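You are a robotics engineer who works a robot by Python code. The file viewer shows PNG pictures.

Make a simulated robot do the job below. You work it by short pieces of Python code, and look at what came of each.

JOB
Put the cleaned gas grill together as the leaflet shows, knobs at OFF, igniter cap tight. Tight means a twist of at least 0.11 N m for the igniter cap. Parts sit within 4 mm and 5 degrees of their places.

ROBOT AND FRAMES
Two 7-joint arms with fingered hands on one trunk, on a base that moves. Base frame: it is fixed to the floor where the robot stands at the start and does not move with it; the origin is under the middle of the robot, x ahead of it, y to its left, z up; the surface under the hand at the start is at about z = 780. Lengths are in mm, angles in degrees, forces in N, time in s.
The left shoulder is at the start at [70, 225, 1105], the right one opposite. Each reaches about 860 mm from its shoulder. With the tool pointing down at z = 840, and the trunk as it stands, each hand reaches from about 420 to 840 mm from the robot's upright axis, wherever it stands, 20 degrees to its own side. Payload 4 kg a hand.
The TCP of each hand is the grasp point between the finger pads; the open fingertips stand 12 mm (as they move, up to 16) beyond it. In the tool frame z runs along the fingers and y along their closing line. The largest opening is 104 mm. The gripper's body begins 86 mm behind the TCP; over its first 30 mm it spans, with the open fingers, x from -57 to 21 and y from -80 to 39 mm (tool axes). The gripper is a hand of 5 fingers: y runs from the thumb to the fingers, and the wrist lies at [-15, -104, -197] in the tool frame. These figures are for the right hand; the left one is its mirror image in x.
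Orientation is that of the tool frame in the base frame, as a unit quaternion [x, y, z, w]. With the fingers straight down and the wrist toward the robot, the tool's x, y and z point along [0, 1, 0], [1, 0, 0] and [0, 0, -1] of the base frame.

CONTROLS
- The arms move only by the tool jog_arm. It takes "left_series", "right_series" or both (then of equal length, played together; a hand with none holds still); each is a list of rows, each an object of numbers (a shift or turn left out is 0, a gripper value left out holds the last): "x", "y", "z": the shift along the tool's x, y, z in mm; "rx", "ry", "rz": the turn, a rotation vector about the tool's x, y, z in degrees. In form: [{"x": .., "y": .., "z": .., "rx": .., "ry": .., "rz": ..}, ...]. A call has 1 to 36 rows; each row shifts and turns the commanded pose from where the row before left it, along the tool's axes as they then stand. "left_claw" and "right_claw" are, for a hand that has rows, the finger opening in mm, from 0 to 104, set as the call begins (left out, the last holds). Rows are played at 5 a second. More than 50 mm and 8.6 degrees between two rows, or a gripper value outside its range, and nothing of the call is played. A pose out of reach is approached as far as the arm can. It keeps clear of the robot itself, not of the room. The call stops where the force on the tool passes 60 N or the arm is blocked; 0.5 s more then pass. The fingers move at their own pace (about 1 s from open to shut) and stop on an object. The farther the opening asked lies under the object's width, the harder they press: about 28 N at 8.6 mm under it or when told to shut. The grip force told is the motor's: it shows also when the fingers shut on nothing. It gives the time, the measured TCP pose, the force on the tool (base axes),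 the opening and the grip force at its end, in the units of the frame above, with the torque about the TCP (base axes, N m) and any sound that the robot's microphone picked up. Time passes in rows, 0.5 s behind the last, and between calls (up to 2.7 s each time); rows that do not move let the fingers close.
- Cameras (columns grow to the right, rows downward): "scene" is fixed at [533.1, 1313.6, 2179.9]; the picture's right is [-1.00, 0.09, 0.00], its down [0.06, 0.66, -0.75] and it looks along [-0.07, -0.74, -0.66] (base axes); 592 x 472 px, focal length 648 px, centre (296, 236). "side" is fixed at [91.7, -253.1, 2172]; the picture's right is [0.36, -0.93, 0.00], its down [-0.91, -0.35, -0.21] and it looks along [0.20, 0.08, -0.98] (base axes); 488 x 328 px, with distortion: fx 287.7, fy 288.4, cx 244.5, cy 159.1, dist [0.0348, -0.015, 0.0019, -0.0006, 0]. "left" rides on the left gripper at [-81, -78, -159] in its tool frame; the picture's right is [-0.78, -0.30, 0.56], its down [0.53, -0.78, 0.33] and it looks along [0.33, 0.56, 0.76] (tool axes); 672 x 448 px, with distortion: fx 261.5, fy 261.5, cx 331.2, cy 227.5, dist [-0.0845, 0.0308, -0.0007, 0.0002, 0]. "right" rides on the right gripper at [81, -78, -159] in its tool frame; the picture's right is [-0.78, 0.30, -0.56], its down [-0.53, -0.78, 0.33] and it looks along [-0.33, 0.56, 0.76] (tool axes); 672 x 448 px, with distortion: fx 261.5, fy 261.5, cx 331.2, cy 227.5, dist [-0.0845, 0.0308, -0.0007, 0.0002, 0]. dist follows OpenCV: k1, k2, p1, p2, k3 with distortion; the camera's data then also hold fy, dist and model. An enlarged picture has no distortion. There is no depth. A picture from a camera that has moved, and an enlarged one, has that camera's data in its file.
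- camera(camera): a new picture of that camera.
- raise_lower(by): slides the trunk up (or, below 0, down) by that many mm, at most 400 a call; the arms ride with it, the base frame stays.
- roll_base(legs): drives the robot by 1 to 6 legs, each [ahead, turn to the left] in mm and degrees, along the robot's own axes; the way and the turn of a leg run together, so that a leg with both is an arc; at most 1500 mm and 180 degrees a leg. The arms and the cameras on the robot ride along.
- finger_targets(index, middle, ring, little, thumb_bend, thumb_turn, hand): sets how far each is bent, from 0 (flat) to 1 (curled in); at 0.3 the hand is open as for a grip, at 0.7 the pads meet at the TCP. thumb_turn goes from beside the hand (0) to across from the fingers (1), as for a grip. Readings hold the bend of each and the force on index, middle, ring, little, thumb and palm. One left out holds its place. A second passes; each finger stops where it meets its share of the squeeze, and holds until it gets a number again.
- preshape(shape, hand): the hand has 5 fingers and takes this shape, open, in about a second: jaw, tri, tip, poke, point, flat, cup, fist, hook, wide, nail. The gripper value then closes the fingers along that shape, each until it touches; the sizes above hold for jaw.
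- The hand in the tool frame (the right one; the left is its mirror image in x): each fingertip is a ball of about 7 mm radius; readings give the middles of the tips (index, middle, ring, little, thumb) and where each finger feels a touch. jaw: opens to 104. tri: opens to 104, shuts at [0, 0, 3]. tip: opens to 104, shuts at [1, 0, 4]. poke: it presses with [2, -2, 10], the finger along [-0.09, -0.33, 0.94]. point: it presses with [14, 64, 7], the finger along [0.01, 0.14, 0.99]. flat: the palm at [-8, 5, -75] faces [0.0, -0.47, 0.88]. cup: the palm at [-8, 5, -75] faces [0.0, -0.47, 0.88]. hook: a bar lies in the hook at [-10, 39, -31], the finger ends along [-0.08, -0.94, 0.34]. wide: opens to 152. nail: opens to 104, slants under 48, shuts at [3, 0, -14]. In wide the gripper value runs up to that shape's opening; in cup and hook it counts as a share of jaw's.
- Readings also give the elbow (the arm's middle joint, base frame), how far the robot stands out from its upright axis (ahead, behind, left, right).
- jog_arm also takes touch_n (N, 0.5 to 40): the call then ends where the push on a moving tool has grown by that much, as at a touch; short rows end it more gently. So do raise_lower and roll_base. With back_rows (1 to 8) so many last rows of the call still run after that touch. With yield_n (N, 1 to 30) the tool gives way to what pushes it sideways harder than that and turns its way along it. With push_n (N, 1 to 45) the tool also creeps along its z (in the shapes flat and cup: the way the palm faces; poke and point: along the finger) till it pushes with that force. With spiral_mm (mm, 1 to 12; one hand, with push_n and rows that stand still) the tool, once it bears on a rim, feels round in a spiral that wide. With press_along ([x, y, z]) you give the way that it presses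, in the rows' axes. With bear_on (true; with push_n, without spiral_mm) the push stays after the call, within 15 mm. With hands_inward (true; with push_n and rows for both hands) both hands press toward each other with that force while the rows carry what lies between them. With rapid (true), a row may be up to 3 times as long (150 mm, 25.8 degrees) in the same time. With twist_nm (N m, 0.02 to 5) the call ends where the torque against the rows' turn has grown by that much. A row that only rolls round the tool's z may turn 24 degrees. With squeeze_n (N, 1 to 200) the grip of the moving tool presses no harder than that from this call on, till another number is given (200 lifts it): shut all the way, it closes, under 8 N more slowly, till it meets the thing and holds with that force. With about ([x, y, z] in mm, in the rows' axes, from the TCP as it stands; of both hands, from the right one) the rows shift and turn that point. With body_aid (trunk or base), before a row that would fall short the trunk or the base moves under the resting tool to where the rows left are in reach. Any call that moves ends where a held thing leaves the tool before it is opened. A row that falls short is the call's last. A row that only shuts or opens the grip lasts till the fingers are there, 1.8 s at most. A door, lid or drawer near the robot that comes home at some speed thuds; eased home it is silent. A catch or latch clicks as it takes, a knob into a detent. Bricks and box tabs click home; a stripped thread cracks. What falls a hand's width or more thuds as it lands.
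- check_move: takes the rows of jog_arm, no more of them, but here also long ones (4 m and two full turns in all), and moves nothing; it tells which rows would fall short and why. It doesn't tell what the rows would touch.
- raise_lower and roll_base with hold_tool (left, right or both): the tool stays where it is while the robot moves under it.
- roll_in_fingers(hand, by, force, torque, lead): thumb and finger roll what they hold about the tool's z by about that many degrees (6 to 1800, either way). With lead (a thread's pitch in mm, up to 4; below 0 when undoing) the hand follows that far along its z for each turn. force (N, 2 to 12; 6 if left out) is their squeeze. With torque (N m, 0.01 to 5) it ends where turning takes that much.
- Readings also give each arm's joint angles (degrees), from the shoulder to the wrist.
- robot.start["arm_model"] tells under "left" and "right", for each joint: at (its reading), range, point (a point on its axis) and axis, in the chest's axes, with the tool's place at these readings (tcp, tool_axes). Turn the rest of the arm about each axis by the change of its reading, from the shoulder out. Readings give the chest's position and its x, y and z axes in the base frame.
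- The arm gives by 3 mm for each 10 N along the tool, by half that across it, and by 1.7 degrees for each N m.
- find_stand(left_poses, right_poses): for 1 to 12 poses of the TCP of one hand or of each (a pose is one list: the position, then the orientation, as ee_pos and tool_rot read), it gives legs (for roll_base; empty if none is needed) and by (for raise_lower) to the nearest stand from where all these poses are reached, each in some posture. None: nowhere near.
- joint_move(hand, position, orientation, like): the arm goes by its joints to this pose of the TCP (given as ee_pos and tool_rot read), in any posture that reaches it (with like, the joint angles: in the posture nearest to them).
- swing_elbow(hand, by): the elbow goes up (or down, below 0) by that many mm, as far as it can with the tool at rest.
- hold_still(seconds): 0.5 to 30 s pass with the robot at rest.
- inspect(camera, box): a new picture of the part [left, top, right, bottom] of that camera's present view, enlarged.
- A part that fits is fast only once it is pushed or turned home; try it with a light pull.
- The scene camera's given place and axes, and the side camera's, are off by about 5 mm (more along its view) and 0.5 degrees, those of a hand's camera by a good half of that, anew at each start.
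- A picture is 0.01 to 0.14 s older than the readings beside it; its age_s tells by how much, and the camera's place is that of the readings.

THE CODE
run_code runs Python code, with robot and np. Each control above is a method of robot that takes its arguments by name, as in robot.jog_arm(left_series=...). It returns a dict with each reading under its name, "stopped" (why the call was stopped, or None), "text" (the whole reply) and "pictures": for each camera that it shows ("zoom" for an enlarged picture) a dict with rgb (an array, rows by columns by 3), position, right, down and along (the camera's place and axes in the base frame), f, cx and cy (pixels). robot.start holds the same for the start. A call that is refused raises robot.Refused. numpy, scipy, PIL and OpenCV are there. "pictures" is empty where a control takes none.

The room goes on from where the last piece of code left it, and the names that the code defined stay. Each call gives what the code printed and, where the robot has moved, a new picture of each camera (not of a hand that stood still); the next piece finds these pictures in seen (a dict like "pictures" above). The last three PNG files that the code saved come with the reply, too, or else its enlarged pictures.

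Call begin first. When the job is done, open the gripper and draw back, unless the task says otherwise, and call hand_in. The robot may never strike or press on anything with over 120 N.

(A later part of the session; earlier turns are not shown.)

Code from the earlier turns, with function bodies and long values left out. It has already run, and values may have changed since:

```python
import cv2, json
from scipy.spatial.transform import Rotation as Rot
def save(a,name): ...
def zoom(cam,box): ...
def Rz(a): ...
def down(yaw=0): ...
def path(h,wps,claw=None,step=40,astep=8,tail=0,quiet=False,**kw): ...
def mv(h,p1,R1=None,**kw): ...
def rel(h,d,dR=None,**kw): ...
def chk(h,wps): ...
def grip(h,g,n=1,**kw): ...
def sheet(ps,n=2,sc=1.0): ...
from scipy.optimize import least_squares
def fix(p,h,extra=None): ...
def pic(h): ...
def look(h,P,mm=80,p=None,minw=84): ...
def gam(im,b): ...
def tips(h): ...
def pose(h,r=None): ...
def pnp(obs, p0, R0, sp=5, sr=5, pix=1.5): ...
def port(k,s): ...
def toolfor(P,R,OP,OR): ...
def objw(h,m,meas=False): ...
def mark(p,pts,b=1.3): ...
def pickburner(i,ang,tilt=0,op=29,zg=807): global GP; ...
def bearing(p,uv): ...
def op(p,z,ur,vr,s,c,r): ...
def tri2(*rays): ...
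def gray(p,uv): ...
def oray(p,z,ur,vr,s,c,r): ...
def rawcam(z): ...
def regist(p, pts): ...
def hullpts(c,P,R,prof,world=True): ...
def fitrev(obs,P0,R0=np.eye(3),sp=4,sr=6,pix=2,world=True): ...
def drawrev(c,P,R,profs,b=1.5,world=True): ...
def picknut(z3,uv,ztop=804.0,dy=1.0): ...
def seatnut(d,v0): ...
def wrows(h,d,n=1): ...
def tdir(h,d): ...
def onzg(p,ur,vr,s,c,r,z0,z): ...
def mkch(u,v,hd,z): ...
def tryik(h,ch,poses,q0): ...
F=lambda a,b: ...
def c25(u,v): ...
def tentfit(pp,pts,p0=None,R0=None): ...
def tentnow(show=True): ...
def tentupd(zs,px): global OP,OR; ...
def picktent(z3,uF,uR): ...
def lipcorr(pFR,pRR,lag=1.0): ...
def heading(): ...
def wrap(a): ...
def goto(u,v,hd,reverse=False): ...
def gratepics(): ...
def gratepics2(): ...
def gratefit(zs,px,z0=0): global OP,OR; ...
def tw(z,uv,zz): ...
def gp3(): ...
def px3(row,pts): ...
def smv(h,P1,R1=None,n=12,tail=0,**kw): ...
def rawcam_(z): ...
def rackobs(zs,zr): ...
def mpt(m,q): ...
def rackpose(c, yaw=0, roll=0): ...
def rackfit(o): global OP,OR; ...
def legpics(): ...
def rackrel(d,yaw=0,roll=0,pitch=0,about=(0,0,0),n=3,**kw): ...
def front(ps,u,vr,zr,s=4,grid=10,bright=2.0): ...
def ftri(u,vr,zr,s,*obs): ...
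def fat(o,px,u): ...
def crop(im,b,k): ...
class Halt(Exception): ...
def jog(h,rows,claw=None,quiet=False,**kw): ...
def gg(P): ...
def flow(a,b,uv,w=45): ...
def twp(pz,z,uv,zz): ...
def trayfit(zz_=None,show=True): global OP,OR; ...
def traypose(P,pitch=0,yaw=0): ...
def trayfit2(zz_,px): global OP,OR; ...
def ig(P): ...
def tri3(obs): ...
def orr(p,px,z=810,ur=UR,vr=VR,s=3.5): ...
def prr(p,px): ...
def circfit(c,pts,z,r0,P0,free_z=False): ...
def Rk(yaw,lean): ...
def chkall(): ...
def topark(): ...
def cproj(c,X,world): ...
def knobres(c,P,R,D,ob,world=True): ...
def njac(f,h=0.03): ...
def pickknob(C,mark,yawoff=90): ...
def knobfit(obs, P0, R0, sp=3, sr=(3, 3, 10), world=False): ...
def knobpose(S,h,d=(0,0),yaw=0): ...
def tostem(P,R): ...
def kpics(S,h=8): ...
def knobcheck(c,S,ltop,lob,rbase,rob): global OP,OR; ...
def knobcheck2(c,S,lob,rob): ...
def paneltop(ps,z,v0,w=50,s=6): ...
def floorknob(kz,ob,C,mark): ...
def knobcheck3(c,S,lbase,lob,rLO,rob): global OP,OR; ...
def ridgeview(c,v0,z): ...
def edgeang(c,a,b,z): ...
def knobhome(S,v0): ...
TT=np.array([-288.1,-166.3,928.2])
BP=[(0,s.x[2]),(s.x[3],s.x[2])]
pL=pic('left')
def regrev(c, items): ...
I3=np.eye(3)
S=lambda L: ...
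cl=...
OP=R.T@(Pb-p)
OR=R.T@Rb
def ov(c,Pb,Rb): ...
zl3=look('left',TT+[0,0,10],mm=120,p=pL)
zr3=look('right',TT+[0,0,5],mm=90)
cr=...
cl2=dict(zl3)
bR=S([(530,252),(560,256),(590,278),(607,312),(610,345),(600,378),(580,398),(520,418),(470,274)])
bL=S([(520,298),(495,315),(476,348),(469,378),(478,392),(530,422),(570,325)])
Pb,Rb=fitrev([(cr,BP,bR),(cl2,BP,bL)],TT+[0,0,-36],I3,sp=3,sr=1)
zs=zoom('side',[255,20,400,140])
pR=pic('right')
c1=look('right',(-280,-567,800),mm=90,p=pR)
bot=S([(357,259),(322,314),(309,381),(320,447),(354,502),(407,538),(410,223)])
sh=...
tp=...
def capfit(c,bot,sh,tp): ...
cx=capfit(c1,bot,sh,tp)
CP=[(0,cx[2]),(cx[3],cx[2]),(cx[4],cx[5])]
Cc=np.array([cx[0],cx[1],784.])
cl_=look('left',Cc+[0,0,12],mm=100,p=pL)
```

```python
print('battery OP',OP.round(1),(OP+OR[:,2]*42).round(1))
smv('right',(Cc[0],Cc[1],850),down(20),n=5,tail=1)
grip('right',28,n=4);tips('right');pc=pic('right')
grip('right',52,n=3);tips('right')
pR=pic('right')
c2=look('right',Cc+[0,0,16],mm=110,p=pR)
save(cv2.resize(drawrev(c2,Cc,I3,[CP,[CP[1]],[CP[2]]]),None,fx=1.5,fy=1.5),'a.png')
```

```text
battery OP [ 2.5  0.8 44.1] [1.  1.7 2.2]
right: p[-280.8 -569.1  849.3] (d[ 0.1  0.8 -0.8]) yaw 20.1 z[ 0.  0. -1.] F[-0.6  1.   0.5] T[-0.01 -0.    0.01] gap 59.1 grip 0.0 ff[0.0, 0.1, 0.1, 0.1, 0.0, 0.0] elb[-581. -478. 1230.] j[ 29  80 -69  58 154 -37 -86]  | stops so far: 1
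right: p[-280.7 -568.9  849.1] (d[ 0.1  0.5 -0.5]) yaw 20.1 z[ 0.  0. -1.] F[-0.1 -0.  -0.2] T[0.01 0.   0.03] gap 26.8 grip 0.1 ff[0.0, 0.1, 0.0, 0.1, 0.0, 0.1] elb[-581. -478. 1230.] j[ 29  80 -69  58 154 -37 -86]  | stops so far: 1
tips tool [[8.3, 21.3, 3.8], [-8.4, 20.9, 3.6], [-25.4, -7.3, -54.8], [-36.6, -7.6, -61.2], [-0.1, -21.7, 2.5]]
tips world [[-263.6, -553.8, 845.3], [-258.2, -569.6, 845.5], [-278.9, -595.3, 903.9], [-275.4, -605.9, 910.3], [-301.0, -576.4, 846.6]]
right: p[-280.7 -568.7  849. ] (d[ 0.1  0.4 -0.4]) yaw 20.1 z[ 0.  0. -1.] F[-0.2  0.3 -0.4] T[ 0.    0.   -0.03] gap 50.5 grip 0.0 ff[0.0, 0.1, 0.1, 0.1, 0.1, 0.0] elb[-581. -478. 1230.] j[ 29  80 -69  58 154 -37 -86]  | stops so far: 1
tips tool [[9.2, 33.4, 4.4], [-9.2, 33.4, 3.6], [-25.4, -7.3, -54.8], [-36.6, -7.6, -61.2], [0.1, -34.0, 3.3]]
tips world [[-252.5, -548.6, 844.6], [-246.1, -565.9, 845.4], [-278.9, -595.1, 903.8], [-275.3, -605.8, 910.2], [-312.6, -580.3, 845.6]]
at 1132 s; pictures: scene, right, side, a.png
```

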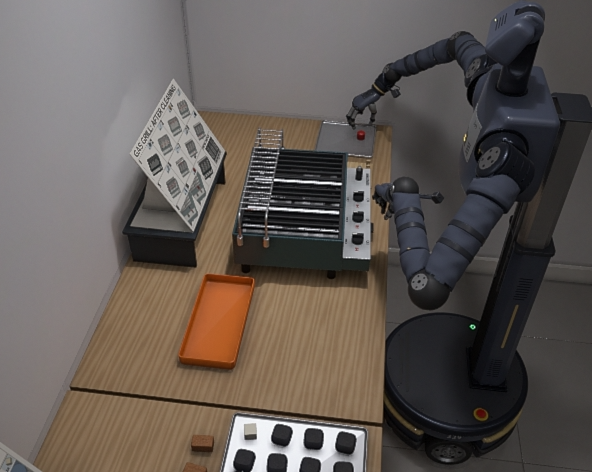

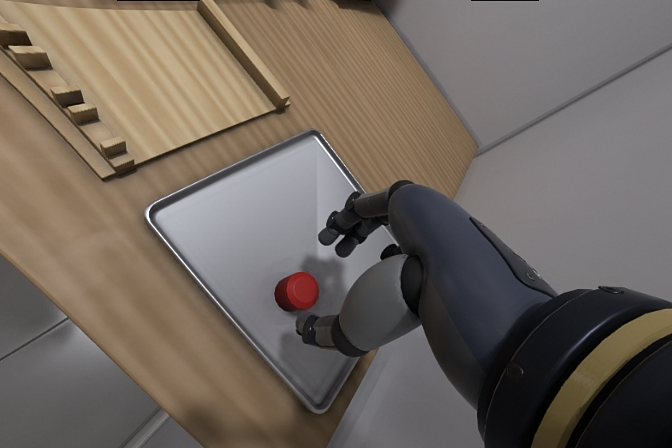

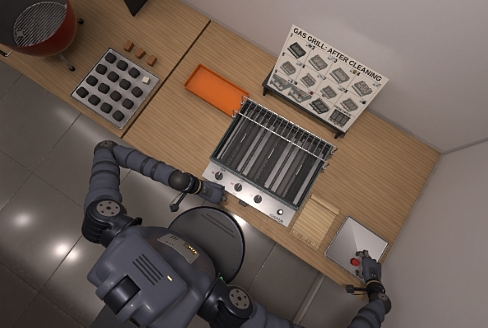

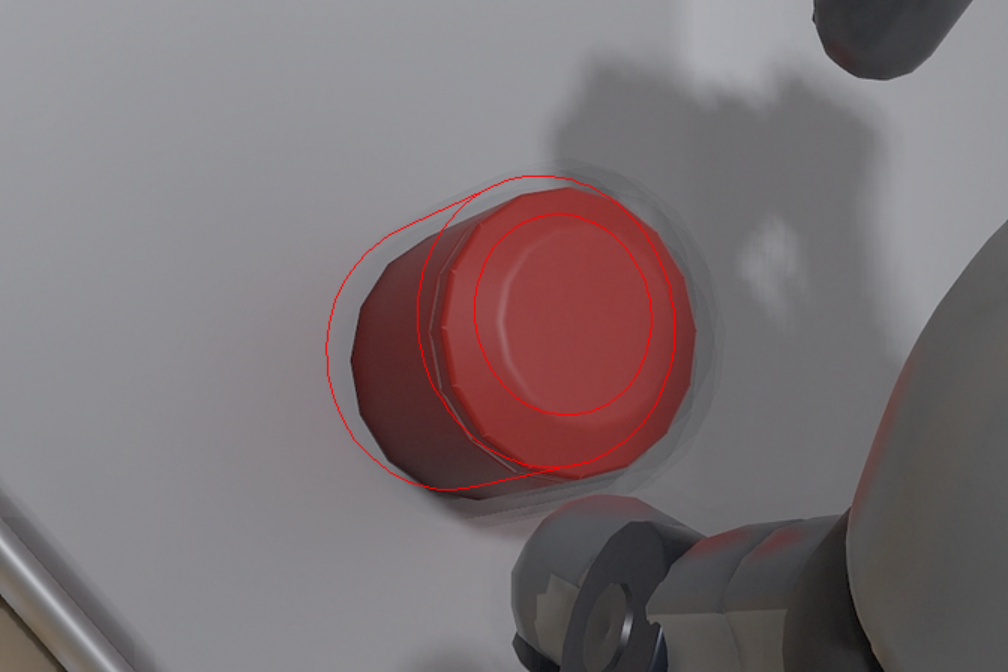

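```python
bot=S([(388,265),(361,307),(351,360),(360,414),(388,462),(430,490),(478,499),(430,237)])
sh=S([(520,195),(570,187),(618,199),(659,231),(685,278),(696,332),(691,386),(668,433),(629,466),(581,478),(530,470),(485,436),(455,386),(443,327),(454,269),(481,222)])
tp=S([(580,225),(540,238),(510,275),(498,325),(510,378),(545,415),(595,425),(640,405),(668,365),(672,320),(658,270),(622,235)])
cx2=capfit(c2,bot,sh,tp)
Cc=np.array([cx2[0],cx2[1],784.])
print([j['range'] for j in robot.start['arm_model']['right']['joints']] if 'joints' in robot.start['arm_model']['right'] else robot.start['arm_model']['right'])
for y in (20,0,-20):
    chk('right',[((Cc[0],Cc[1],850),down(y)),((Cc[0],Cc[1],805),down(y))])
```

```text
[-279.45 -572.63   15.99   25.49   28.44   10.94] 0.77
{'at': [16.03, 94.01, 36.71, 100.74, 96.79, -104.67, 13.57], 'range': [[-66.0, 170.0], [-23.0, 147.0], [-147.0, 147.0], [2.0, 144.0], [-164.0, 164.0], [-115.0, 115.0], [-172.0, 172.0]], 'point': [[69.8, -154.7, 0.1], [69.8, -224.7, 0.1], [67.9, -323.5, 6.8], [75.6, -553.1, 38.2], [136.8, -550.0, 118.7], [263.0, -502.1, 280.7], [296.1, -502.2, 236.7]], 'axis': [[0.0, -1.0, 0.0002], [-0.9611, -0.0001, -0.2764], [-0.0193, -0.9975, 0.0674], [-0.7955, 0.0561, 0.6033], [0.5986, 0.2271, 0.7682], [0.1873, -0.9721, 0.1414], [0.6019, -0.0002, -0.7986]], 'slides': [False, False, False, False, False, False, False], 'tcp': [367.5, -487.2, 83.4], 'tool_axes': [[0.0, 1.0, -0.0003], [1.0, 0.0, 0.0001], [0.0001, -0.0003, -1.0]]}
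every row is in reach
right fingertips at the last pose, as now bent (base frame): [[125.0, -769.0, 800.0], [127.0, -787.0, 800.0], [90.0, -809.0, 859.0], [91.0, -820.0, 866.0], [60.0, -787.0, 801.0]]
every row is in reach
right fingertips at the last pose, as now bent (base frame): [[128.0, -781.0, 800.0], [124.0, -798.0, 800.0], [81.0, -806.0, 859.0], [78.0, -816.0, 866.0], [60.0, -776.0, 801.0]]
every row is in reach
right fingertips at the last pose, as now bent (base frame): [[126.0, -793.0, 800.0], [117.0, -808.0, 800.0], [74.0, -800.0, 859.0], [68.0, -809.0, 866.0], [65.0, -765.0, 801.0]]
at 1132 s; pictures: scene, side
```

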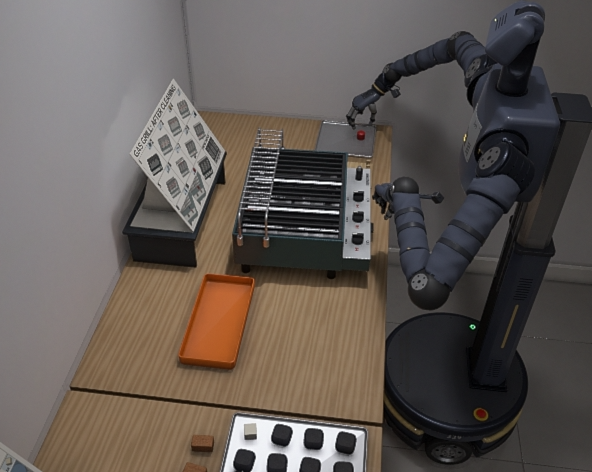

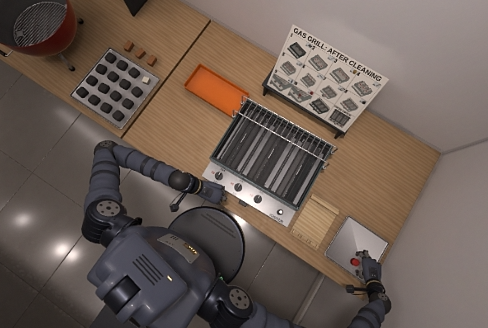

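```python
yt=down(20)[:,1]
Pg=np.array([Cc[0],Cc[1],806.5])-yt*1.0
mv('right',Pg+[0,0,25],down(20),step=12)
r=mv('right',Pg,down(20),step=5,tail=2,touch_n=4);print(r['stopped'])
BXC=[250,215,400,315]
c3=fix(zoom('right',BXC),'right')
save(cv2.resize(drawrev(c3,Cc,I3,[CP,[CP[1]],[CP[2]]]),None,fx=1.5,fy=1.5),'a.png')
cl_=look('left',Cc+[0,0,12],mm=100,p=pL);save(gam(cl_['rgb'],1.4),'b.png')
```

```text
right: p[-280.3 -572.5  831.2] (d[ 0.4  1.5 -1.2]) yaw 20.0 z[ 0.  0. -1.] F[-0.1  0.1 -0.5] T[-0.01  0.02 -0.02] gap 50.3 grip 0.2 ff[0.1, 0.0, 0.0, 0.1, 0.0, 0.0] elb[-572. -474. 1213.] j[ 28  77 -68  54 155 -38 -88]  | stops so far: 1
right: p[-280.8 -573.4  806.1] (d[-1.4 -1.5 -1.7]) yaw 20.0 z[ 0.  0. -1.] F[ 0.2 -0.2 -0.6] T[ 0.   -0.02  0.01] gap 50.3 grip 0.1 ff[0.0, 0.1, 0.1, 0.0, 0.0, 0.0] elb[-571. -467. 1184.] j[ 22  72 -57  48 150 -41 -89]  | stops so far: 1
None
at 1134 s; pictures: scene, right, side, a.png, b.png
```

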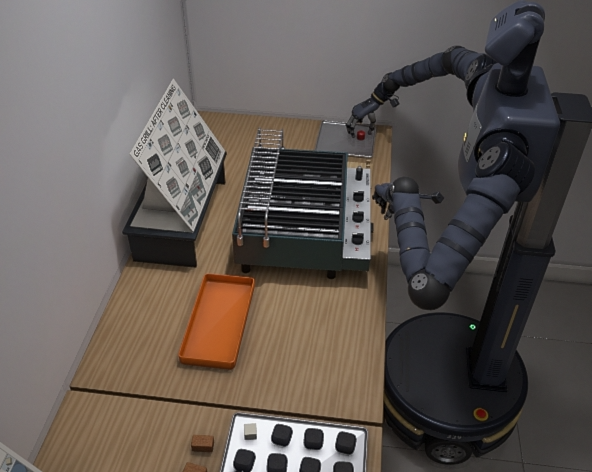

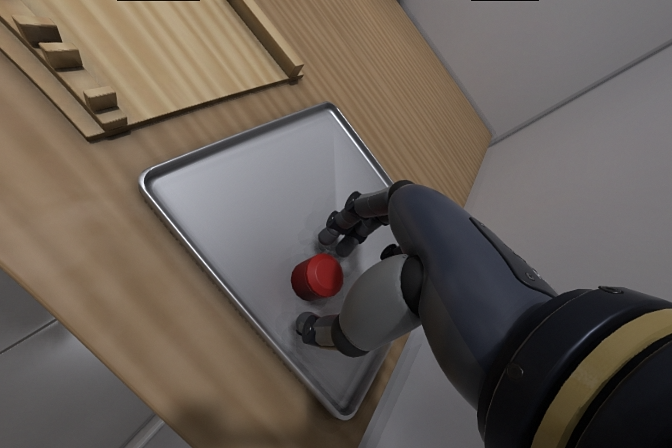

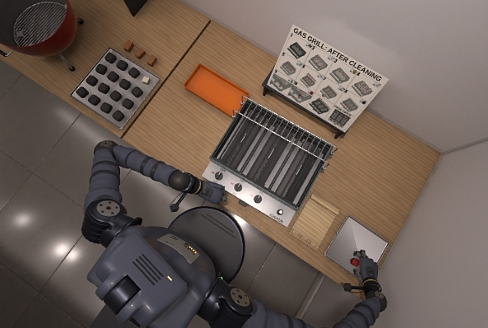

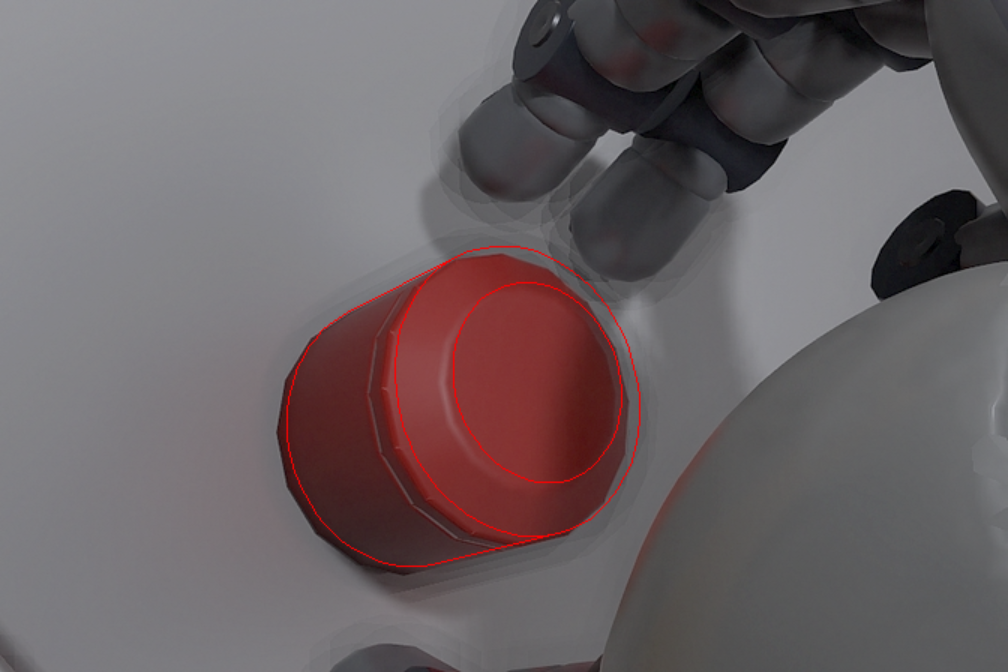

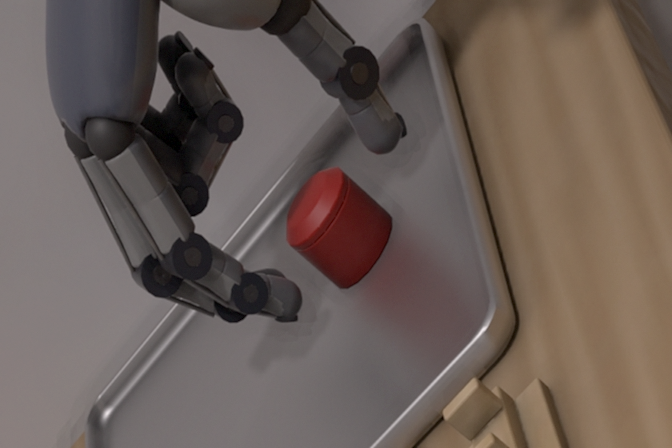

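```python
rel('right',[0.3,0.8,1.0],tail=1)
grip('right',38,n=2)
r=grip('right',0,n=8,squeeze_n=9);tips('right')
c4=fix(zoom('right',BXC),'right');l4=look('left',Cc+[0,0,12],mm=100,p=pL)
pk0=pose('right')
rel('right',[0,0,12],step=4);r=rel('right',[0,0,50],step=12,tail=2)
c5=fix(zoom('right',BXC),'right');l5=look('left',Cc+[0,0,75],mm=100,p=pL)
save(sheet([gam(c['rgb'],1.4) for c in(c4,l4,c5,l5)],2,1),'a.png')
```

```text
right: p[-280.4 -572.5  806.9] (d[ 0.3  0.1 -0.7]) yaw 20.1 z[ 0.  0. -1.] F[-0.7  0.  -0.2] T[-0.02 -0.04  0.03] gap 50.3 grip 0.0 ff[0.1, 0.0, 0.0, 0.0, 0.0, 0.0] elb[-575. -466. 1182.] j[ 20  72 -54  48 148 -41 -88]  | stops so far: 1
right: p[-280.4 -572.7  807. ] (d[ 0.1 -0.6  0.2]) yaw 20.1 z[ 0.  0. -1.] F[-0.3  0.1 -0.1] T[ 0.02 -0.01  0.  ] gap 37.8 grip 0.1 ff[0.0, 0.0, 0.0, 0.1, 0.0, 0.0] elb[-575. -466. 1182.] j[ 20  72 -54  48 148 -41 -88]  | stops so far: 1
right: p[-280.4 -572.8  807. ] (d[ 0.1 -0.5  0.1]) yaw 20.1 z[ 0.  0. -1.] F[ 0.3 -0.4  0.4] T[0. 0. 0.] gap 24.4 grip 5.7 ff[3.1, 2.8, 0.0, 0.0, 5.8, 0.0] elb[-575. -466. 1182.] j[ 20  72 -54  48 148 -41 -88]  | stops so far: 1
tips tool [[9.2, 19.1, 3.9], [-8.9, 16.6, 4.1], [-25.3, -6.2, -64.5], [-36.6, -5.7, -69.3], [-0.2, -20.7, 3.9]]
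tips world [[-265.6, -557.6, 803.1], [-261.7, -575.4, 802.9], [-277.6, -598.7, 871.5], [-273.2, -609.1, 876.3], [-299.7, -580.1, 803.0]]
right: p[-280.5 -572.8  818.7] (d[-0.9 -0.  -1.4]) yaw 20.1 z[ 0.  0. -1.] F[ 0.2  0.1 -0.5] T[ 0.02 -0.01 -0.01] gap 24.2 grip 6.2 ff[3.1, 2.6, 0.1, 0.0, 5.7, 0.1] elb[-581. -470. 1191.] j[ 17  74 -50  51 145 -41 -85]  | stops so far: 1
right: p[-280.4 -572.9  868.5] (d[ 0.6 -0.4 -0.7]) yaw 20.1 z[ 0.  0. -1.] F[-0.2 -0.1  1.1] T[-0.    0.01  0.  ] gap 23.2 grip 6.2 ff[3.1, 2.1, 0.0, 0.0, 5.2, 0.0] elb[-595. -484. 1231.] j[ 16  81 -49  60 145 -40 -80]  | stops so far: 1
at 1141 s; pictures: scene, right, side, a.png
```

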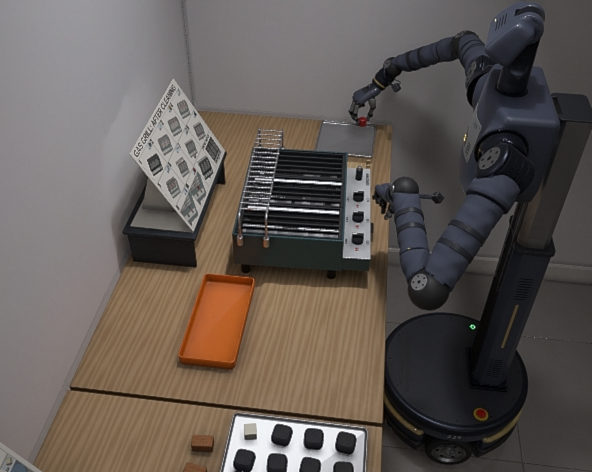

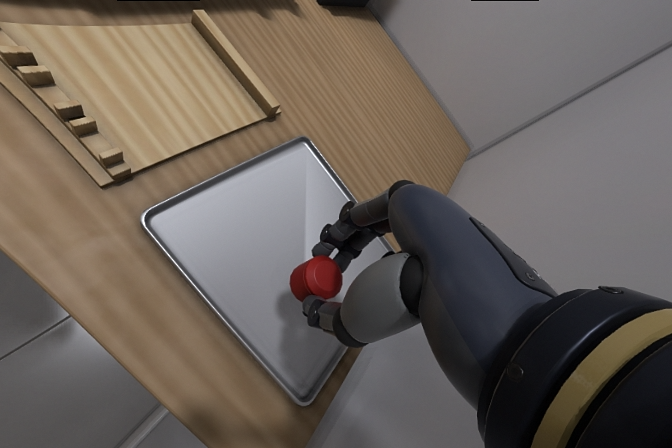

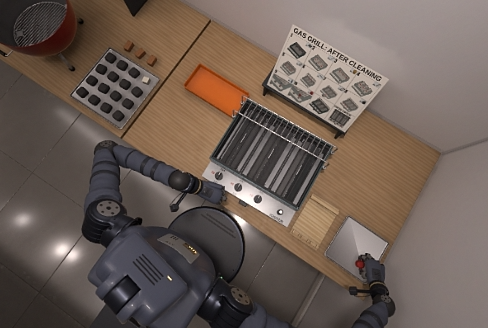

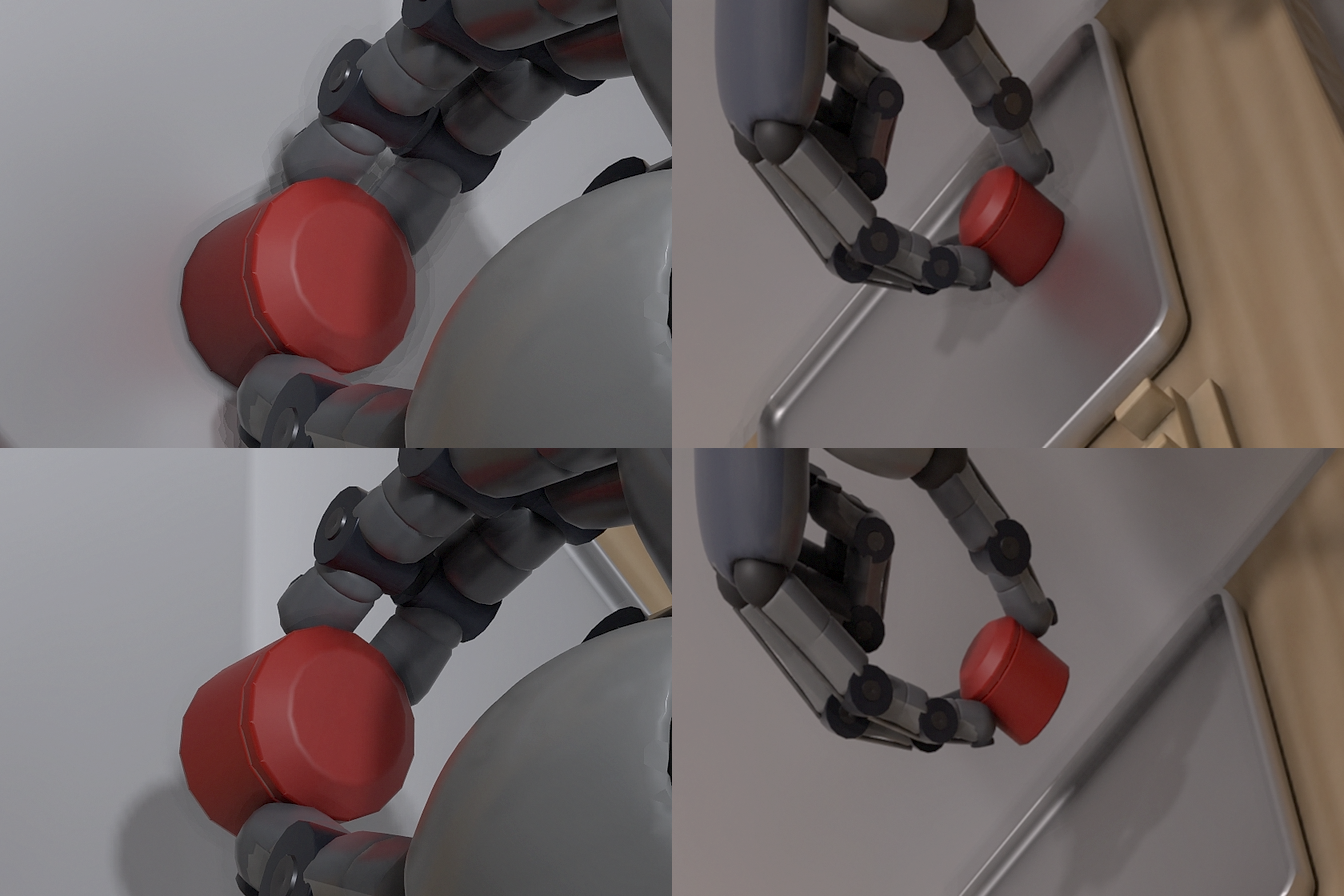

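```python
tips('right')
r=jog('right',[{'x':0}]*10);tips('right')
c6=fix(zoom('right',BXC),'right')
save(sheet([gam(c['rgb'],1.4) for c in(c5,c6)],2,1),'a.png')
```

```text
tips tool [[9.2, 19.1, 3.9], [-9.1, 15.8, 3.8], [-24.9, -4.9, -64.9], [-36.7, -5.5, -69.8], [0.8, -22.1, 3.2]]
tips world [[-265.6, -557.7, 864.7], [-262.4, -576.0, 864.8], [-276.5, -598.0, 933.4], [-273.1, -609.3, 938.3], [-301.4, -579.7, 865.3]]
right: p[-280.2 -572.9  868.4] (d[ 0.7 -0.3 -0.6]) yaw 20.1 z[ 0.  0. -1.] F[-0.2 -0.  -0.4] T[-0.01 -0.    0.  ] gap 22.8 grip 6.1 ff[3.1, 2.5, 0.0, 0.1, 5.6, 0.1] elb[-595. -484. 1231.] j[ 16  81 -49  60 145 -40 -80]  | stops so far: 1
tips tool [[9.2, 19.1, 3.9], [-9.1, 15.8, 3.8], [-24.9, -4.9, -64.9], [-36.7, -5.5, -69.8], [0.2, -21.1, 3.3]]
tips world [[-265.5, -557.7, 864.5], [-262.3, -576.0, 864.6], [-276.4, -598.0, 933.3], [-272.9, -609.3, 938.2], [-300.1, -580.0, 865.0]]
at 1143 s; pictures: scene, side, a.png
```

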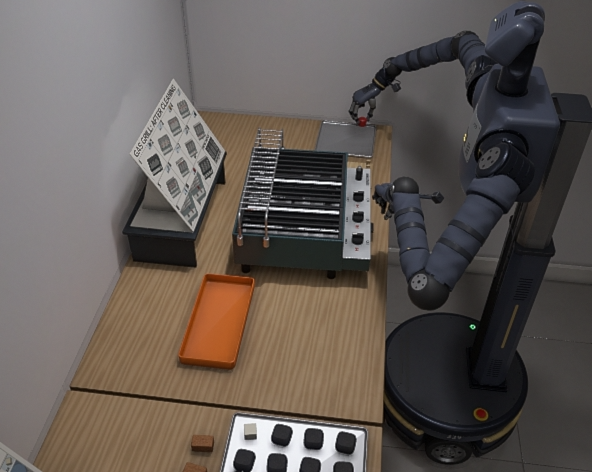

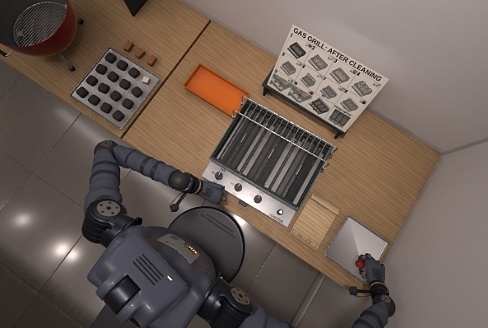

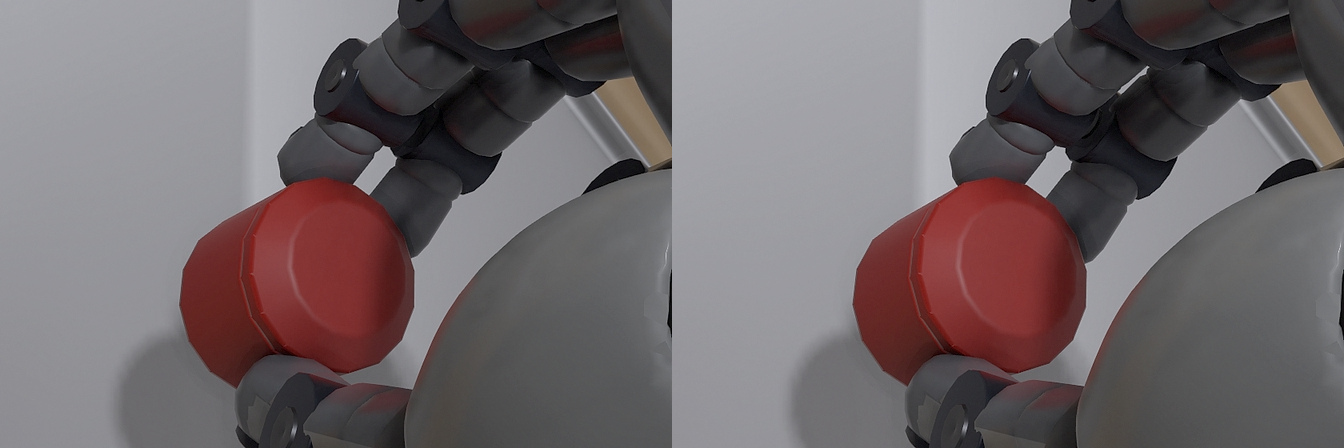

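```python
OP=np.array([3.2,-1.0,23.0]);OR=down(0).T
def capat(P,yaw): return toolfor(P,Rz(yaw),OP,OR)
r=chk('right',[((-280,-573,1000),down(20)),((-290,-400,1020),down(50)),((-290,-168,1020),down(100)),capat(TT+[0,0,22],125),capat(TT+[0,0,-12],125),capat(TT+[0,0,-12],60)])
if 'every row is in reach' in r['text']:
    path('right',[((-280,-573,1000),down(20)),((-290,-400,1020),down(50)),((-290,-168,1020),down(100)),capat(TT+[0,0,60],115)],step=30,astep=6)
    smv('right',*capat(TT+[0,0,22],115),n=5,tail=2)
    zl=look('left',TT+[0,0,20],mm=120,p=pL);zr=look('right',TT+[0,0,15],mm=110)
    save(cv2.resize(gam(zr['rgb'],1.6),None,fx=1.5,fy=1.5),'a.png');save(cv2.resize(gam(zl['rgb'],1.6),None,fx=1.5,fy=1.5),'b.png')
```

```text
every row is in reach
right fingertips at the last pose, as now bent (base frame): [[180.0, -365.0, 936.0], [191.0, -379.0, 936.0], [189.0, -406.0, 1005.0], [197.0, -415.0, 1010.0], [160.0, -401.0, 937.0]]
right: p[-285.2 -163.6 1012.1] (d[0.1 0.1 0.2]) yaw 115.1 z[ 0.  0. -1.] F[ 0.5 -0.7 -0.5] T[0.01 0.02 0.  ] gap 23.7 grip 6.3 ff[3.5, 2.4, 0.1, 0.0, 5.7, 0.0] elb[-482. -420. 1148.] j[ 41  55 -40 106 103 -93 -73]  | stops so far: 1
right: p[-284.9 -164.3  973.3] (d[ 0.9 -0.3  0.1]) yaw 115.0 z[ 0. -0. -1.] F[ 0.2 -0.2  0.5] T[-0.01  0.06  0.01] gap 23.2 grip 6.6 ff[3.4, 3.1, 0.0, 0.1, 5.6, 0.0] elb[-489. -418. 1134.] j[ 38  54 -42 104 100 -90 -77]  | stops so far: 1
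at 1150 s; pictures: scene, right, side, a.png, b.png
```

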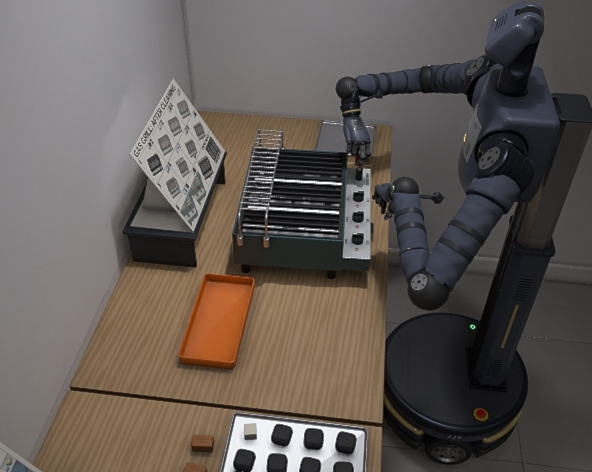

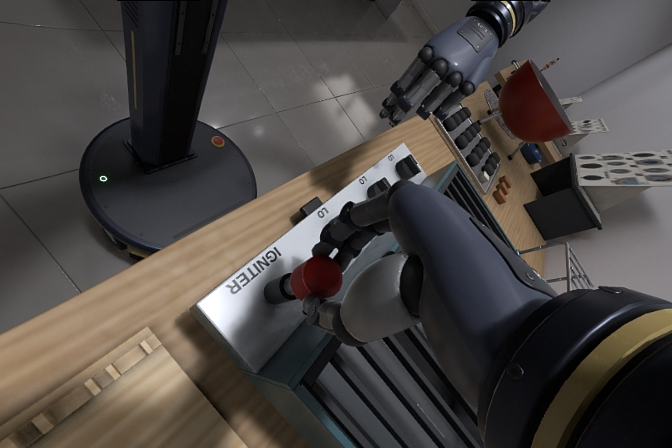

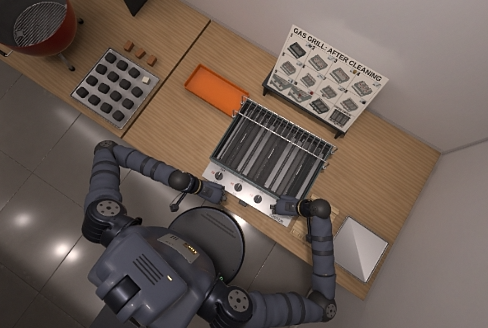

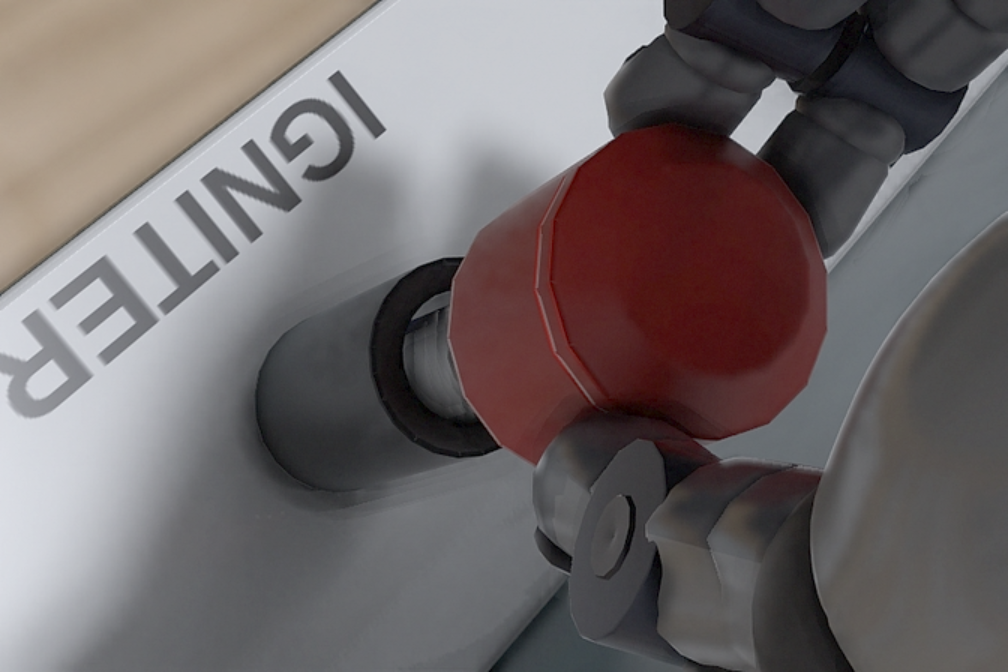

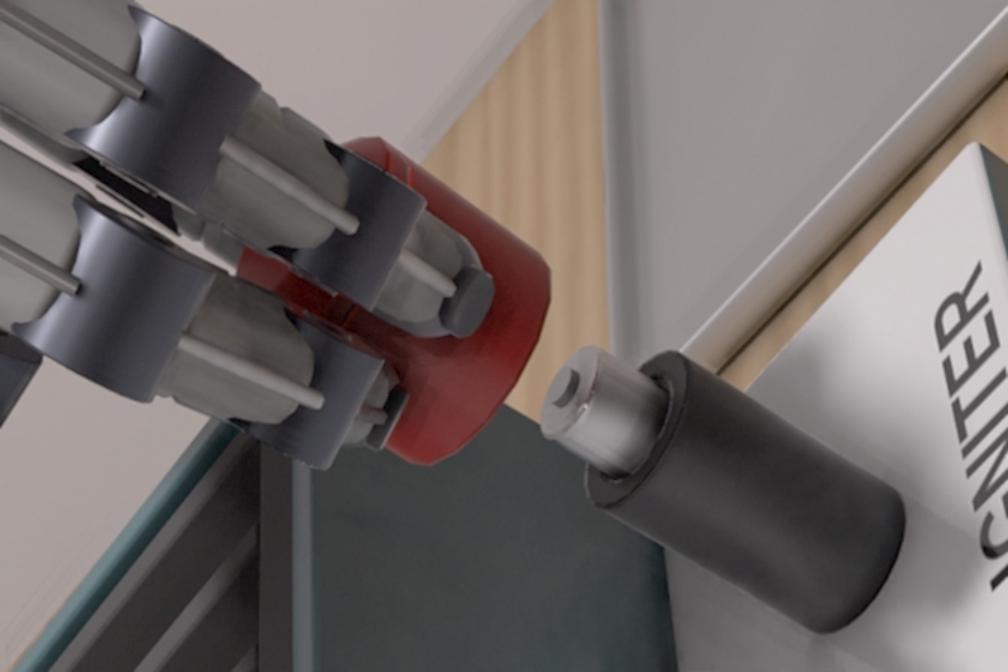

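```python
CP=[(0,16.0),(25.5,16.0),(28.6,10.9)]
cr=regrev(zr,[(TT,I3,[(0,11.7)],S([(448,258),(412,271),(385,301),(371,345),(374,385),(392,422),(423,448),(462,457),(492,452)])),(TT,I3,[(0,7.8)],S([(445,292),(420,305),(405,335),(404,368),(420,402),(450,421)]))])
cl3=regrev(zl,[(TT,I3,[(0,11.7),(-37.5,11.7)],S([(670,351),(645,364),(584,478),(590,502),(670,548),(770,603),(720,377),(820,438),(890,486)]))])
kR=S([(449,333),(452,280),(476,236),(466,397),(501,446),(530,462),(520,203),(575,165),(668,122),(724,134),(774,168),(812,218),(828,275),(827,333),(810,385),(771,422),(720,440)])
kL=S([(380,138),(355,138),(450,191),(538,253),(551,272),(549,305),(533,352),(507,398),(478,433),(452,454),(428,465),(408,461),(388,449)])
Pc,Rc=fitrev([(cr,CP,kR),(cl3,CP,kL)],objw('right',(0,0,0)),I3)
print('offset',(Pc-TT).round(2),'axis',Rc[:,2].round(3),'model',objw('right',(0,0,0))-TT)
def ovc(c,P,R):
    im=drawrev(c,P,R,[CP,[CP[1]]],1.6)
    for prof in([(0,11.7),(-37.5,11.7)],[(0,7.8)]): cv2.polylines(im,[hullpts(c,TT,I3,prof).astype(np.int32)],True,(0,255,0),1)
    return im
save(sheet([ovc(cr,Pc,Rc),ovc(cl3,Pc,Rc)],2,1),'a.png')
```

```text
reg [-0.27  0.85] res [-0.1 -0.1  0.5  0.3 -0.5 -1.  -0.7  0.3  0.2  0.  -0.8  0.6  0.7  0.3  0.2]
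reg [0.53 1.03] res [ 0.8  1.  -1.1 -1.1 -0.   1.7 -0.2 -1.4  0.7]
fit [-285.29 -164.52  952.03] tilt [ 1.8 -3.9] rms px 1.2 sd [0.18 0.24 0.14 0.87 0.64]
offset [ 2.81  1.78 23.83] axis [-0.07 -0.03  1.  ] model [ 0.72 -0.28 22.09]
at 1150 s; pictures: a.png
```

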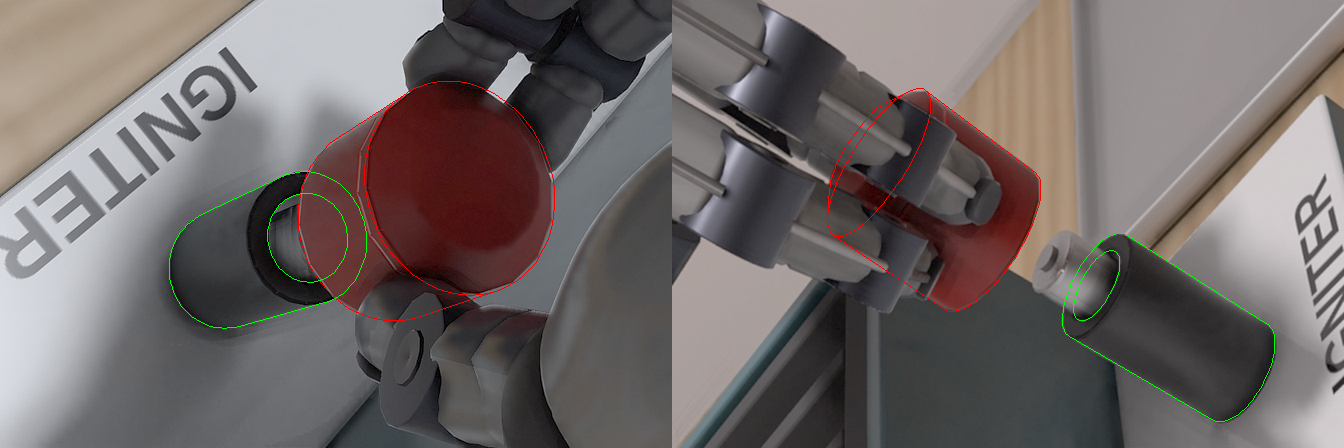

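```python
c7=fix(zoom('right',BXC),'right');tips('right')
def redmask(c):
    a=c['rgb'].astype(float);m=((a[...,0]>1.55*a[...,1])&(a[...,0]>35)).astype(np.uint8)
    m=cv2.morphologyEx(m,cv2.MORPH_OPEN,np.ones((3,3),np.uint8))
    cs,_=cv2.findContours(m,cv2.RETR_EXTERNAL,cv2.CHAIN_APPROX_NONE);return max(cs,key=cv2.contourArea)
im=np.ascontiguousarray(gam(c7['rgb'],1.8))
cv2.polylines(im,[redmask(c4)],True,(0,255,0),1);cv2.polylines(im,[redmask(c6)],True,(0,128,255),1)
save(cv2.resize(im[120:420,130:480],None,fx=3,fy=3),'a.png')
```

```text
tips tool [[9.2, 19.1, 3.9], [-8.2, 17.0, 3.3], [-24.9, -4.9, -64.9], [-36.7, -5.5, -69.8], [0.5, -21.3, 2.9]]
tips world [[-301.3, -150.9, 969.4], [-284.7, -145.4, 970.0], [-260.3, -158.2, 1038.2], [-249.3, -153.7, 1043.1], [-276.4, -183.8, 970.4]]
at 1150 s; pictures: a.png
```

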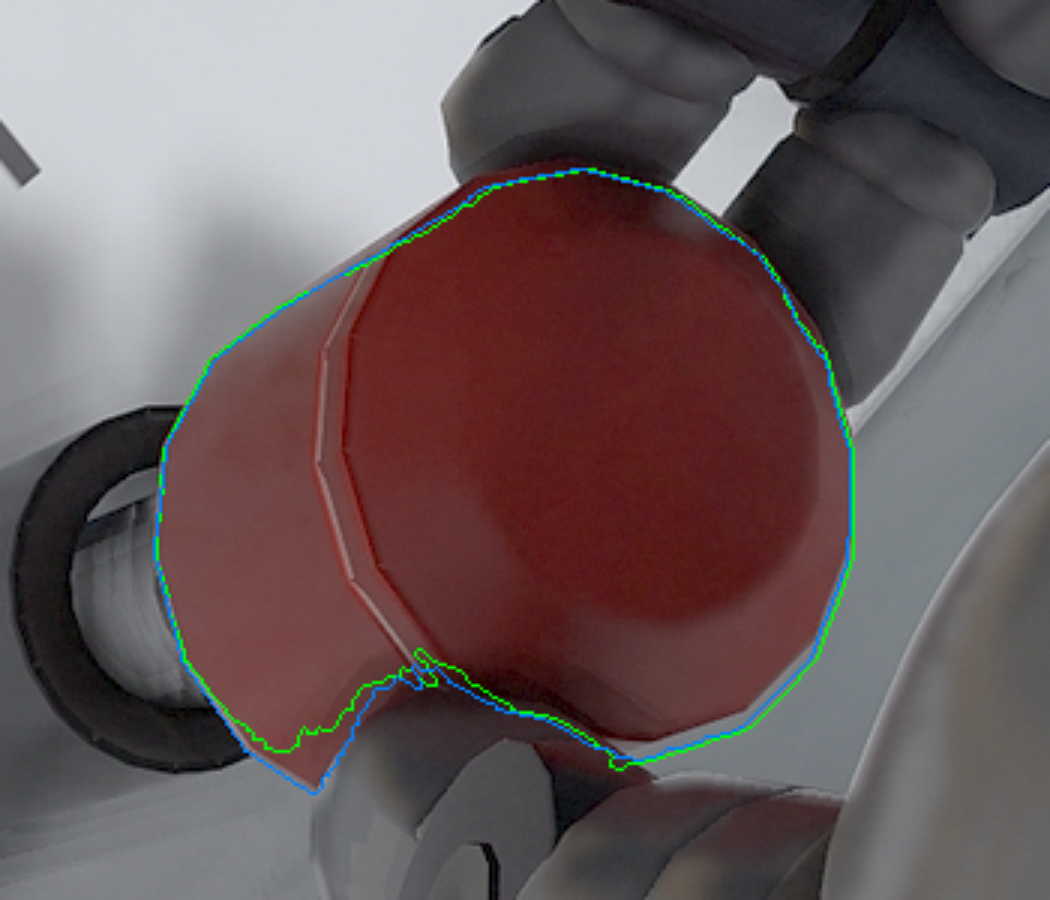

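```python
p,R=pose('right');Rc2=Rot.from_rotvec(Rot.from_matrix(Rc).as_rotvec()*0.85).as_matrix()
OP=R.T@(Pc-p);OR=R.T@Rc2@Rz(115)
print(OP.round(2))
smv('right',*capat(TT+[0,0,16],115),n=4)
r=mv('right',*capat(TT+[0,0,4],115),step=3,tail=2,touch_n=2);print(r['stopped'])
BL=None
zl=look('left',TT+[0,0,20],mm=120,p=pL);zr=look('right',TT+[0,0,5],mm=100)
save(cv2.resize(gam(zr['rgb'],1.8),None,fx=1.5,fy=1.5),'a.png');save(cv2.resize(gam(zl['rgb'],1.8),None,fx=1.5,fy=1.5),'b.png')
```

```text
[ 0.44 -0.01 21.26]
right: p[-286.6 -165.   965.5] (d[-0.3  1.2  0.2]) yaw 115.0 z[-0.06 -0.03 -1.  ] F[-0.6 -0.1 -0.6] T[-0.04  0.02 -0.04] gap 23.2 grip 6.1 ff[3.5, 3.1, 0.0, 0.0, 5.6, 0.0] elb[-480. -412. 1132.] j[ 39  52 -43 101  99 -93 -76]  | stops so far: 1
right: p[-287.  -165.2  953.7] (d[-1.4  0.8  0.7]) yaw 115.0 z[-0.06 -0.03 -1.  ] F[1.2 0.6 0.1] T[-0.01 -0.    0.  ] gap 23.2 grip 6.1 ff[3.5, 3.1, 0.0, 0.0, 5.5, 0.1] elb[-484. -411. 1128.] j[ 38  52 -44 101  98 -92 -76]  | stops so far: 1
None
at 1153 s; pictures: scene, right, side, a.png, b.png
```

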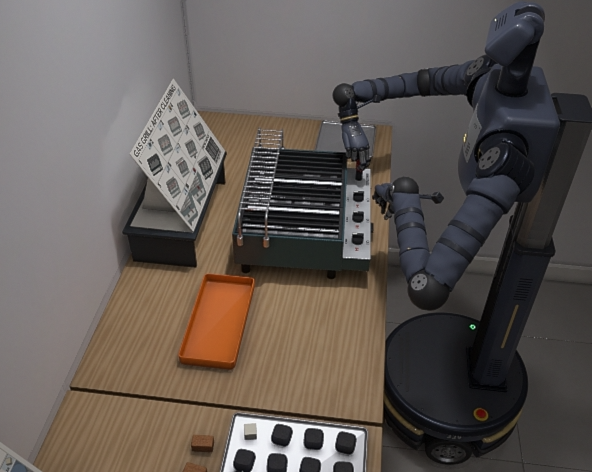

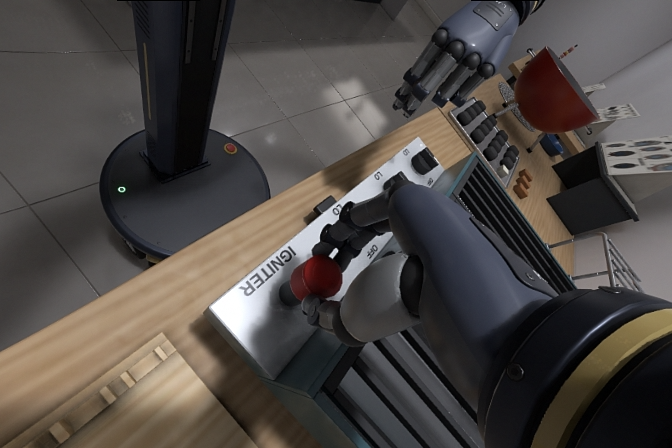

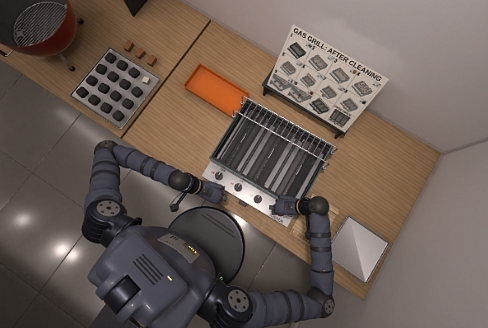

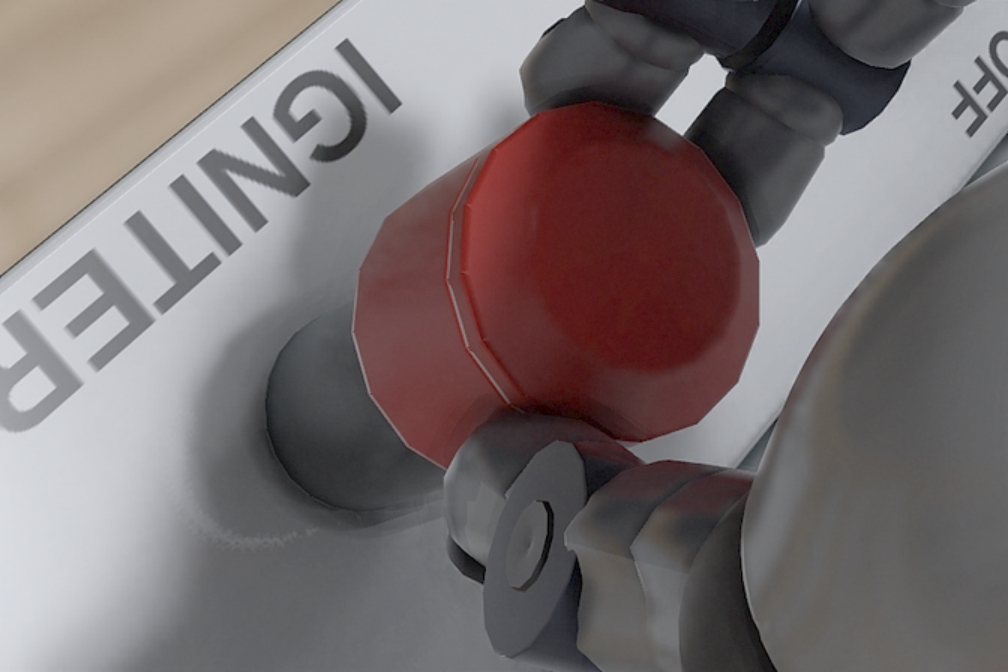

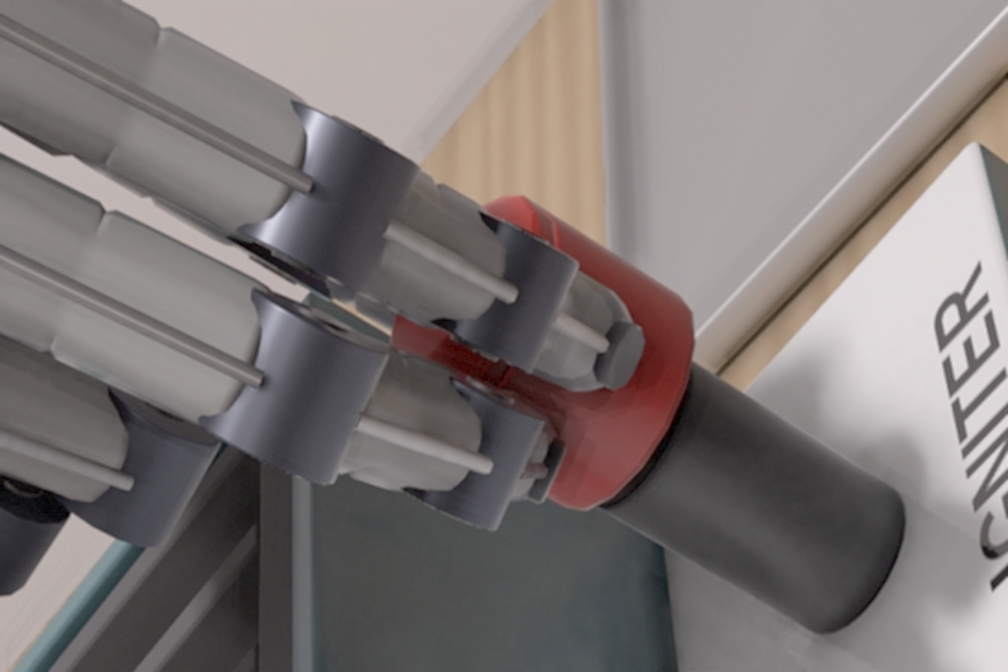

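```python
cr=regrev(zr,[(TT,I3,[(-37.5,11.7)],S([(305,324),(282,350),(268,385),(266,420),(275,455),(295,485),(325,504),(365,512)]))])
cl4=dict(zl);cl4['position']=cl3['position']
kR=S([(352,333),(358,270),(385,216),(370,396),(406,447),(443,468),(435,181),(490,146),(592,99),(651,116),(704,154),(741,203),(759,264),(759,325),(739,382),(698,422),(643,441)])
kL=S([(522,196),(497,198),(600,247),(680,295),(692,316),(693,350),(682,397),(660,440),(632,480),(606,503),(585,510),(552,499)])
Pc,Rc=fitrev([(cr,CP,kR),(cl4,CP,kL)],objw('right',(0,0,0)),I3)
print('offset',(Pc-TT).round(2),'axis',Rc[:,2].round(3),'model',objw('right',(0,0,0))-TT)
save(sheet([ovc(cr,Pc,Rc),ovc(cl4,Pc,Rc)],2,1),'a.png')
```

```text
reg [-0.66  0.38] res [-1.1  0.1  0.6  0.5 -0.1 -0.7  0.1 -0.4]
fit [-290.32 -166.42  931.81] tilt [ 0.1 -0.5] rms px 1.6 sd [0.19 0.23 0.14 0.89 0.65]
offset [-2.22 -0.12  3.61] axis [-0.01 -0.    1.  ] model [-0.52  0.25  4.27]
at 1153 s; pictures: a.png
```

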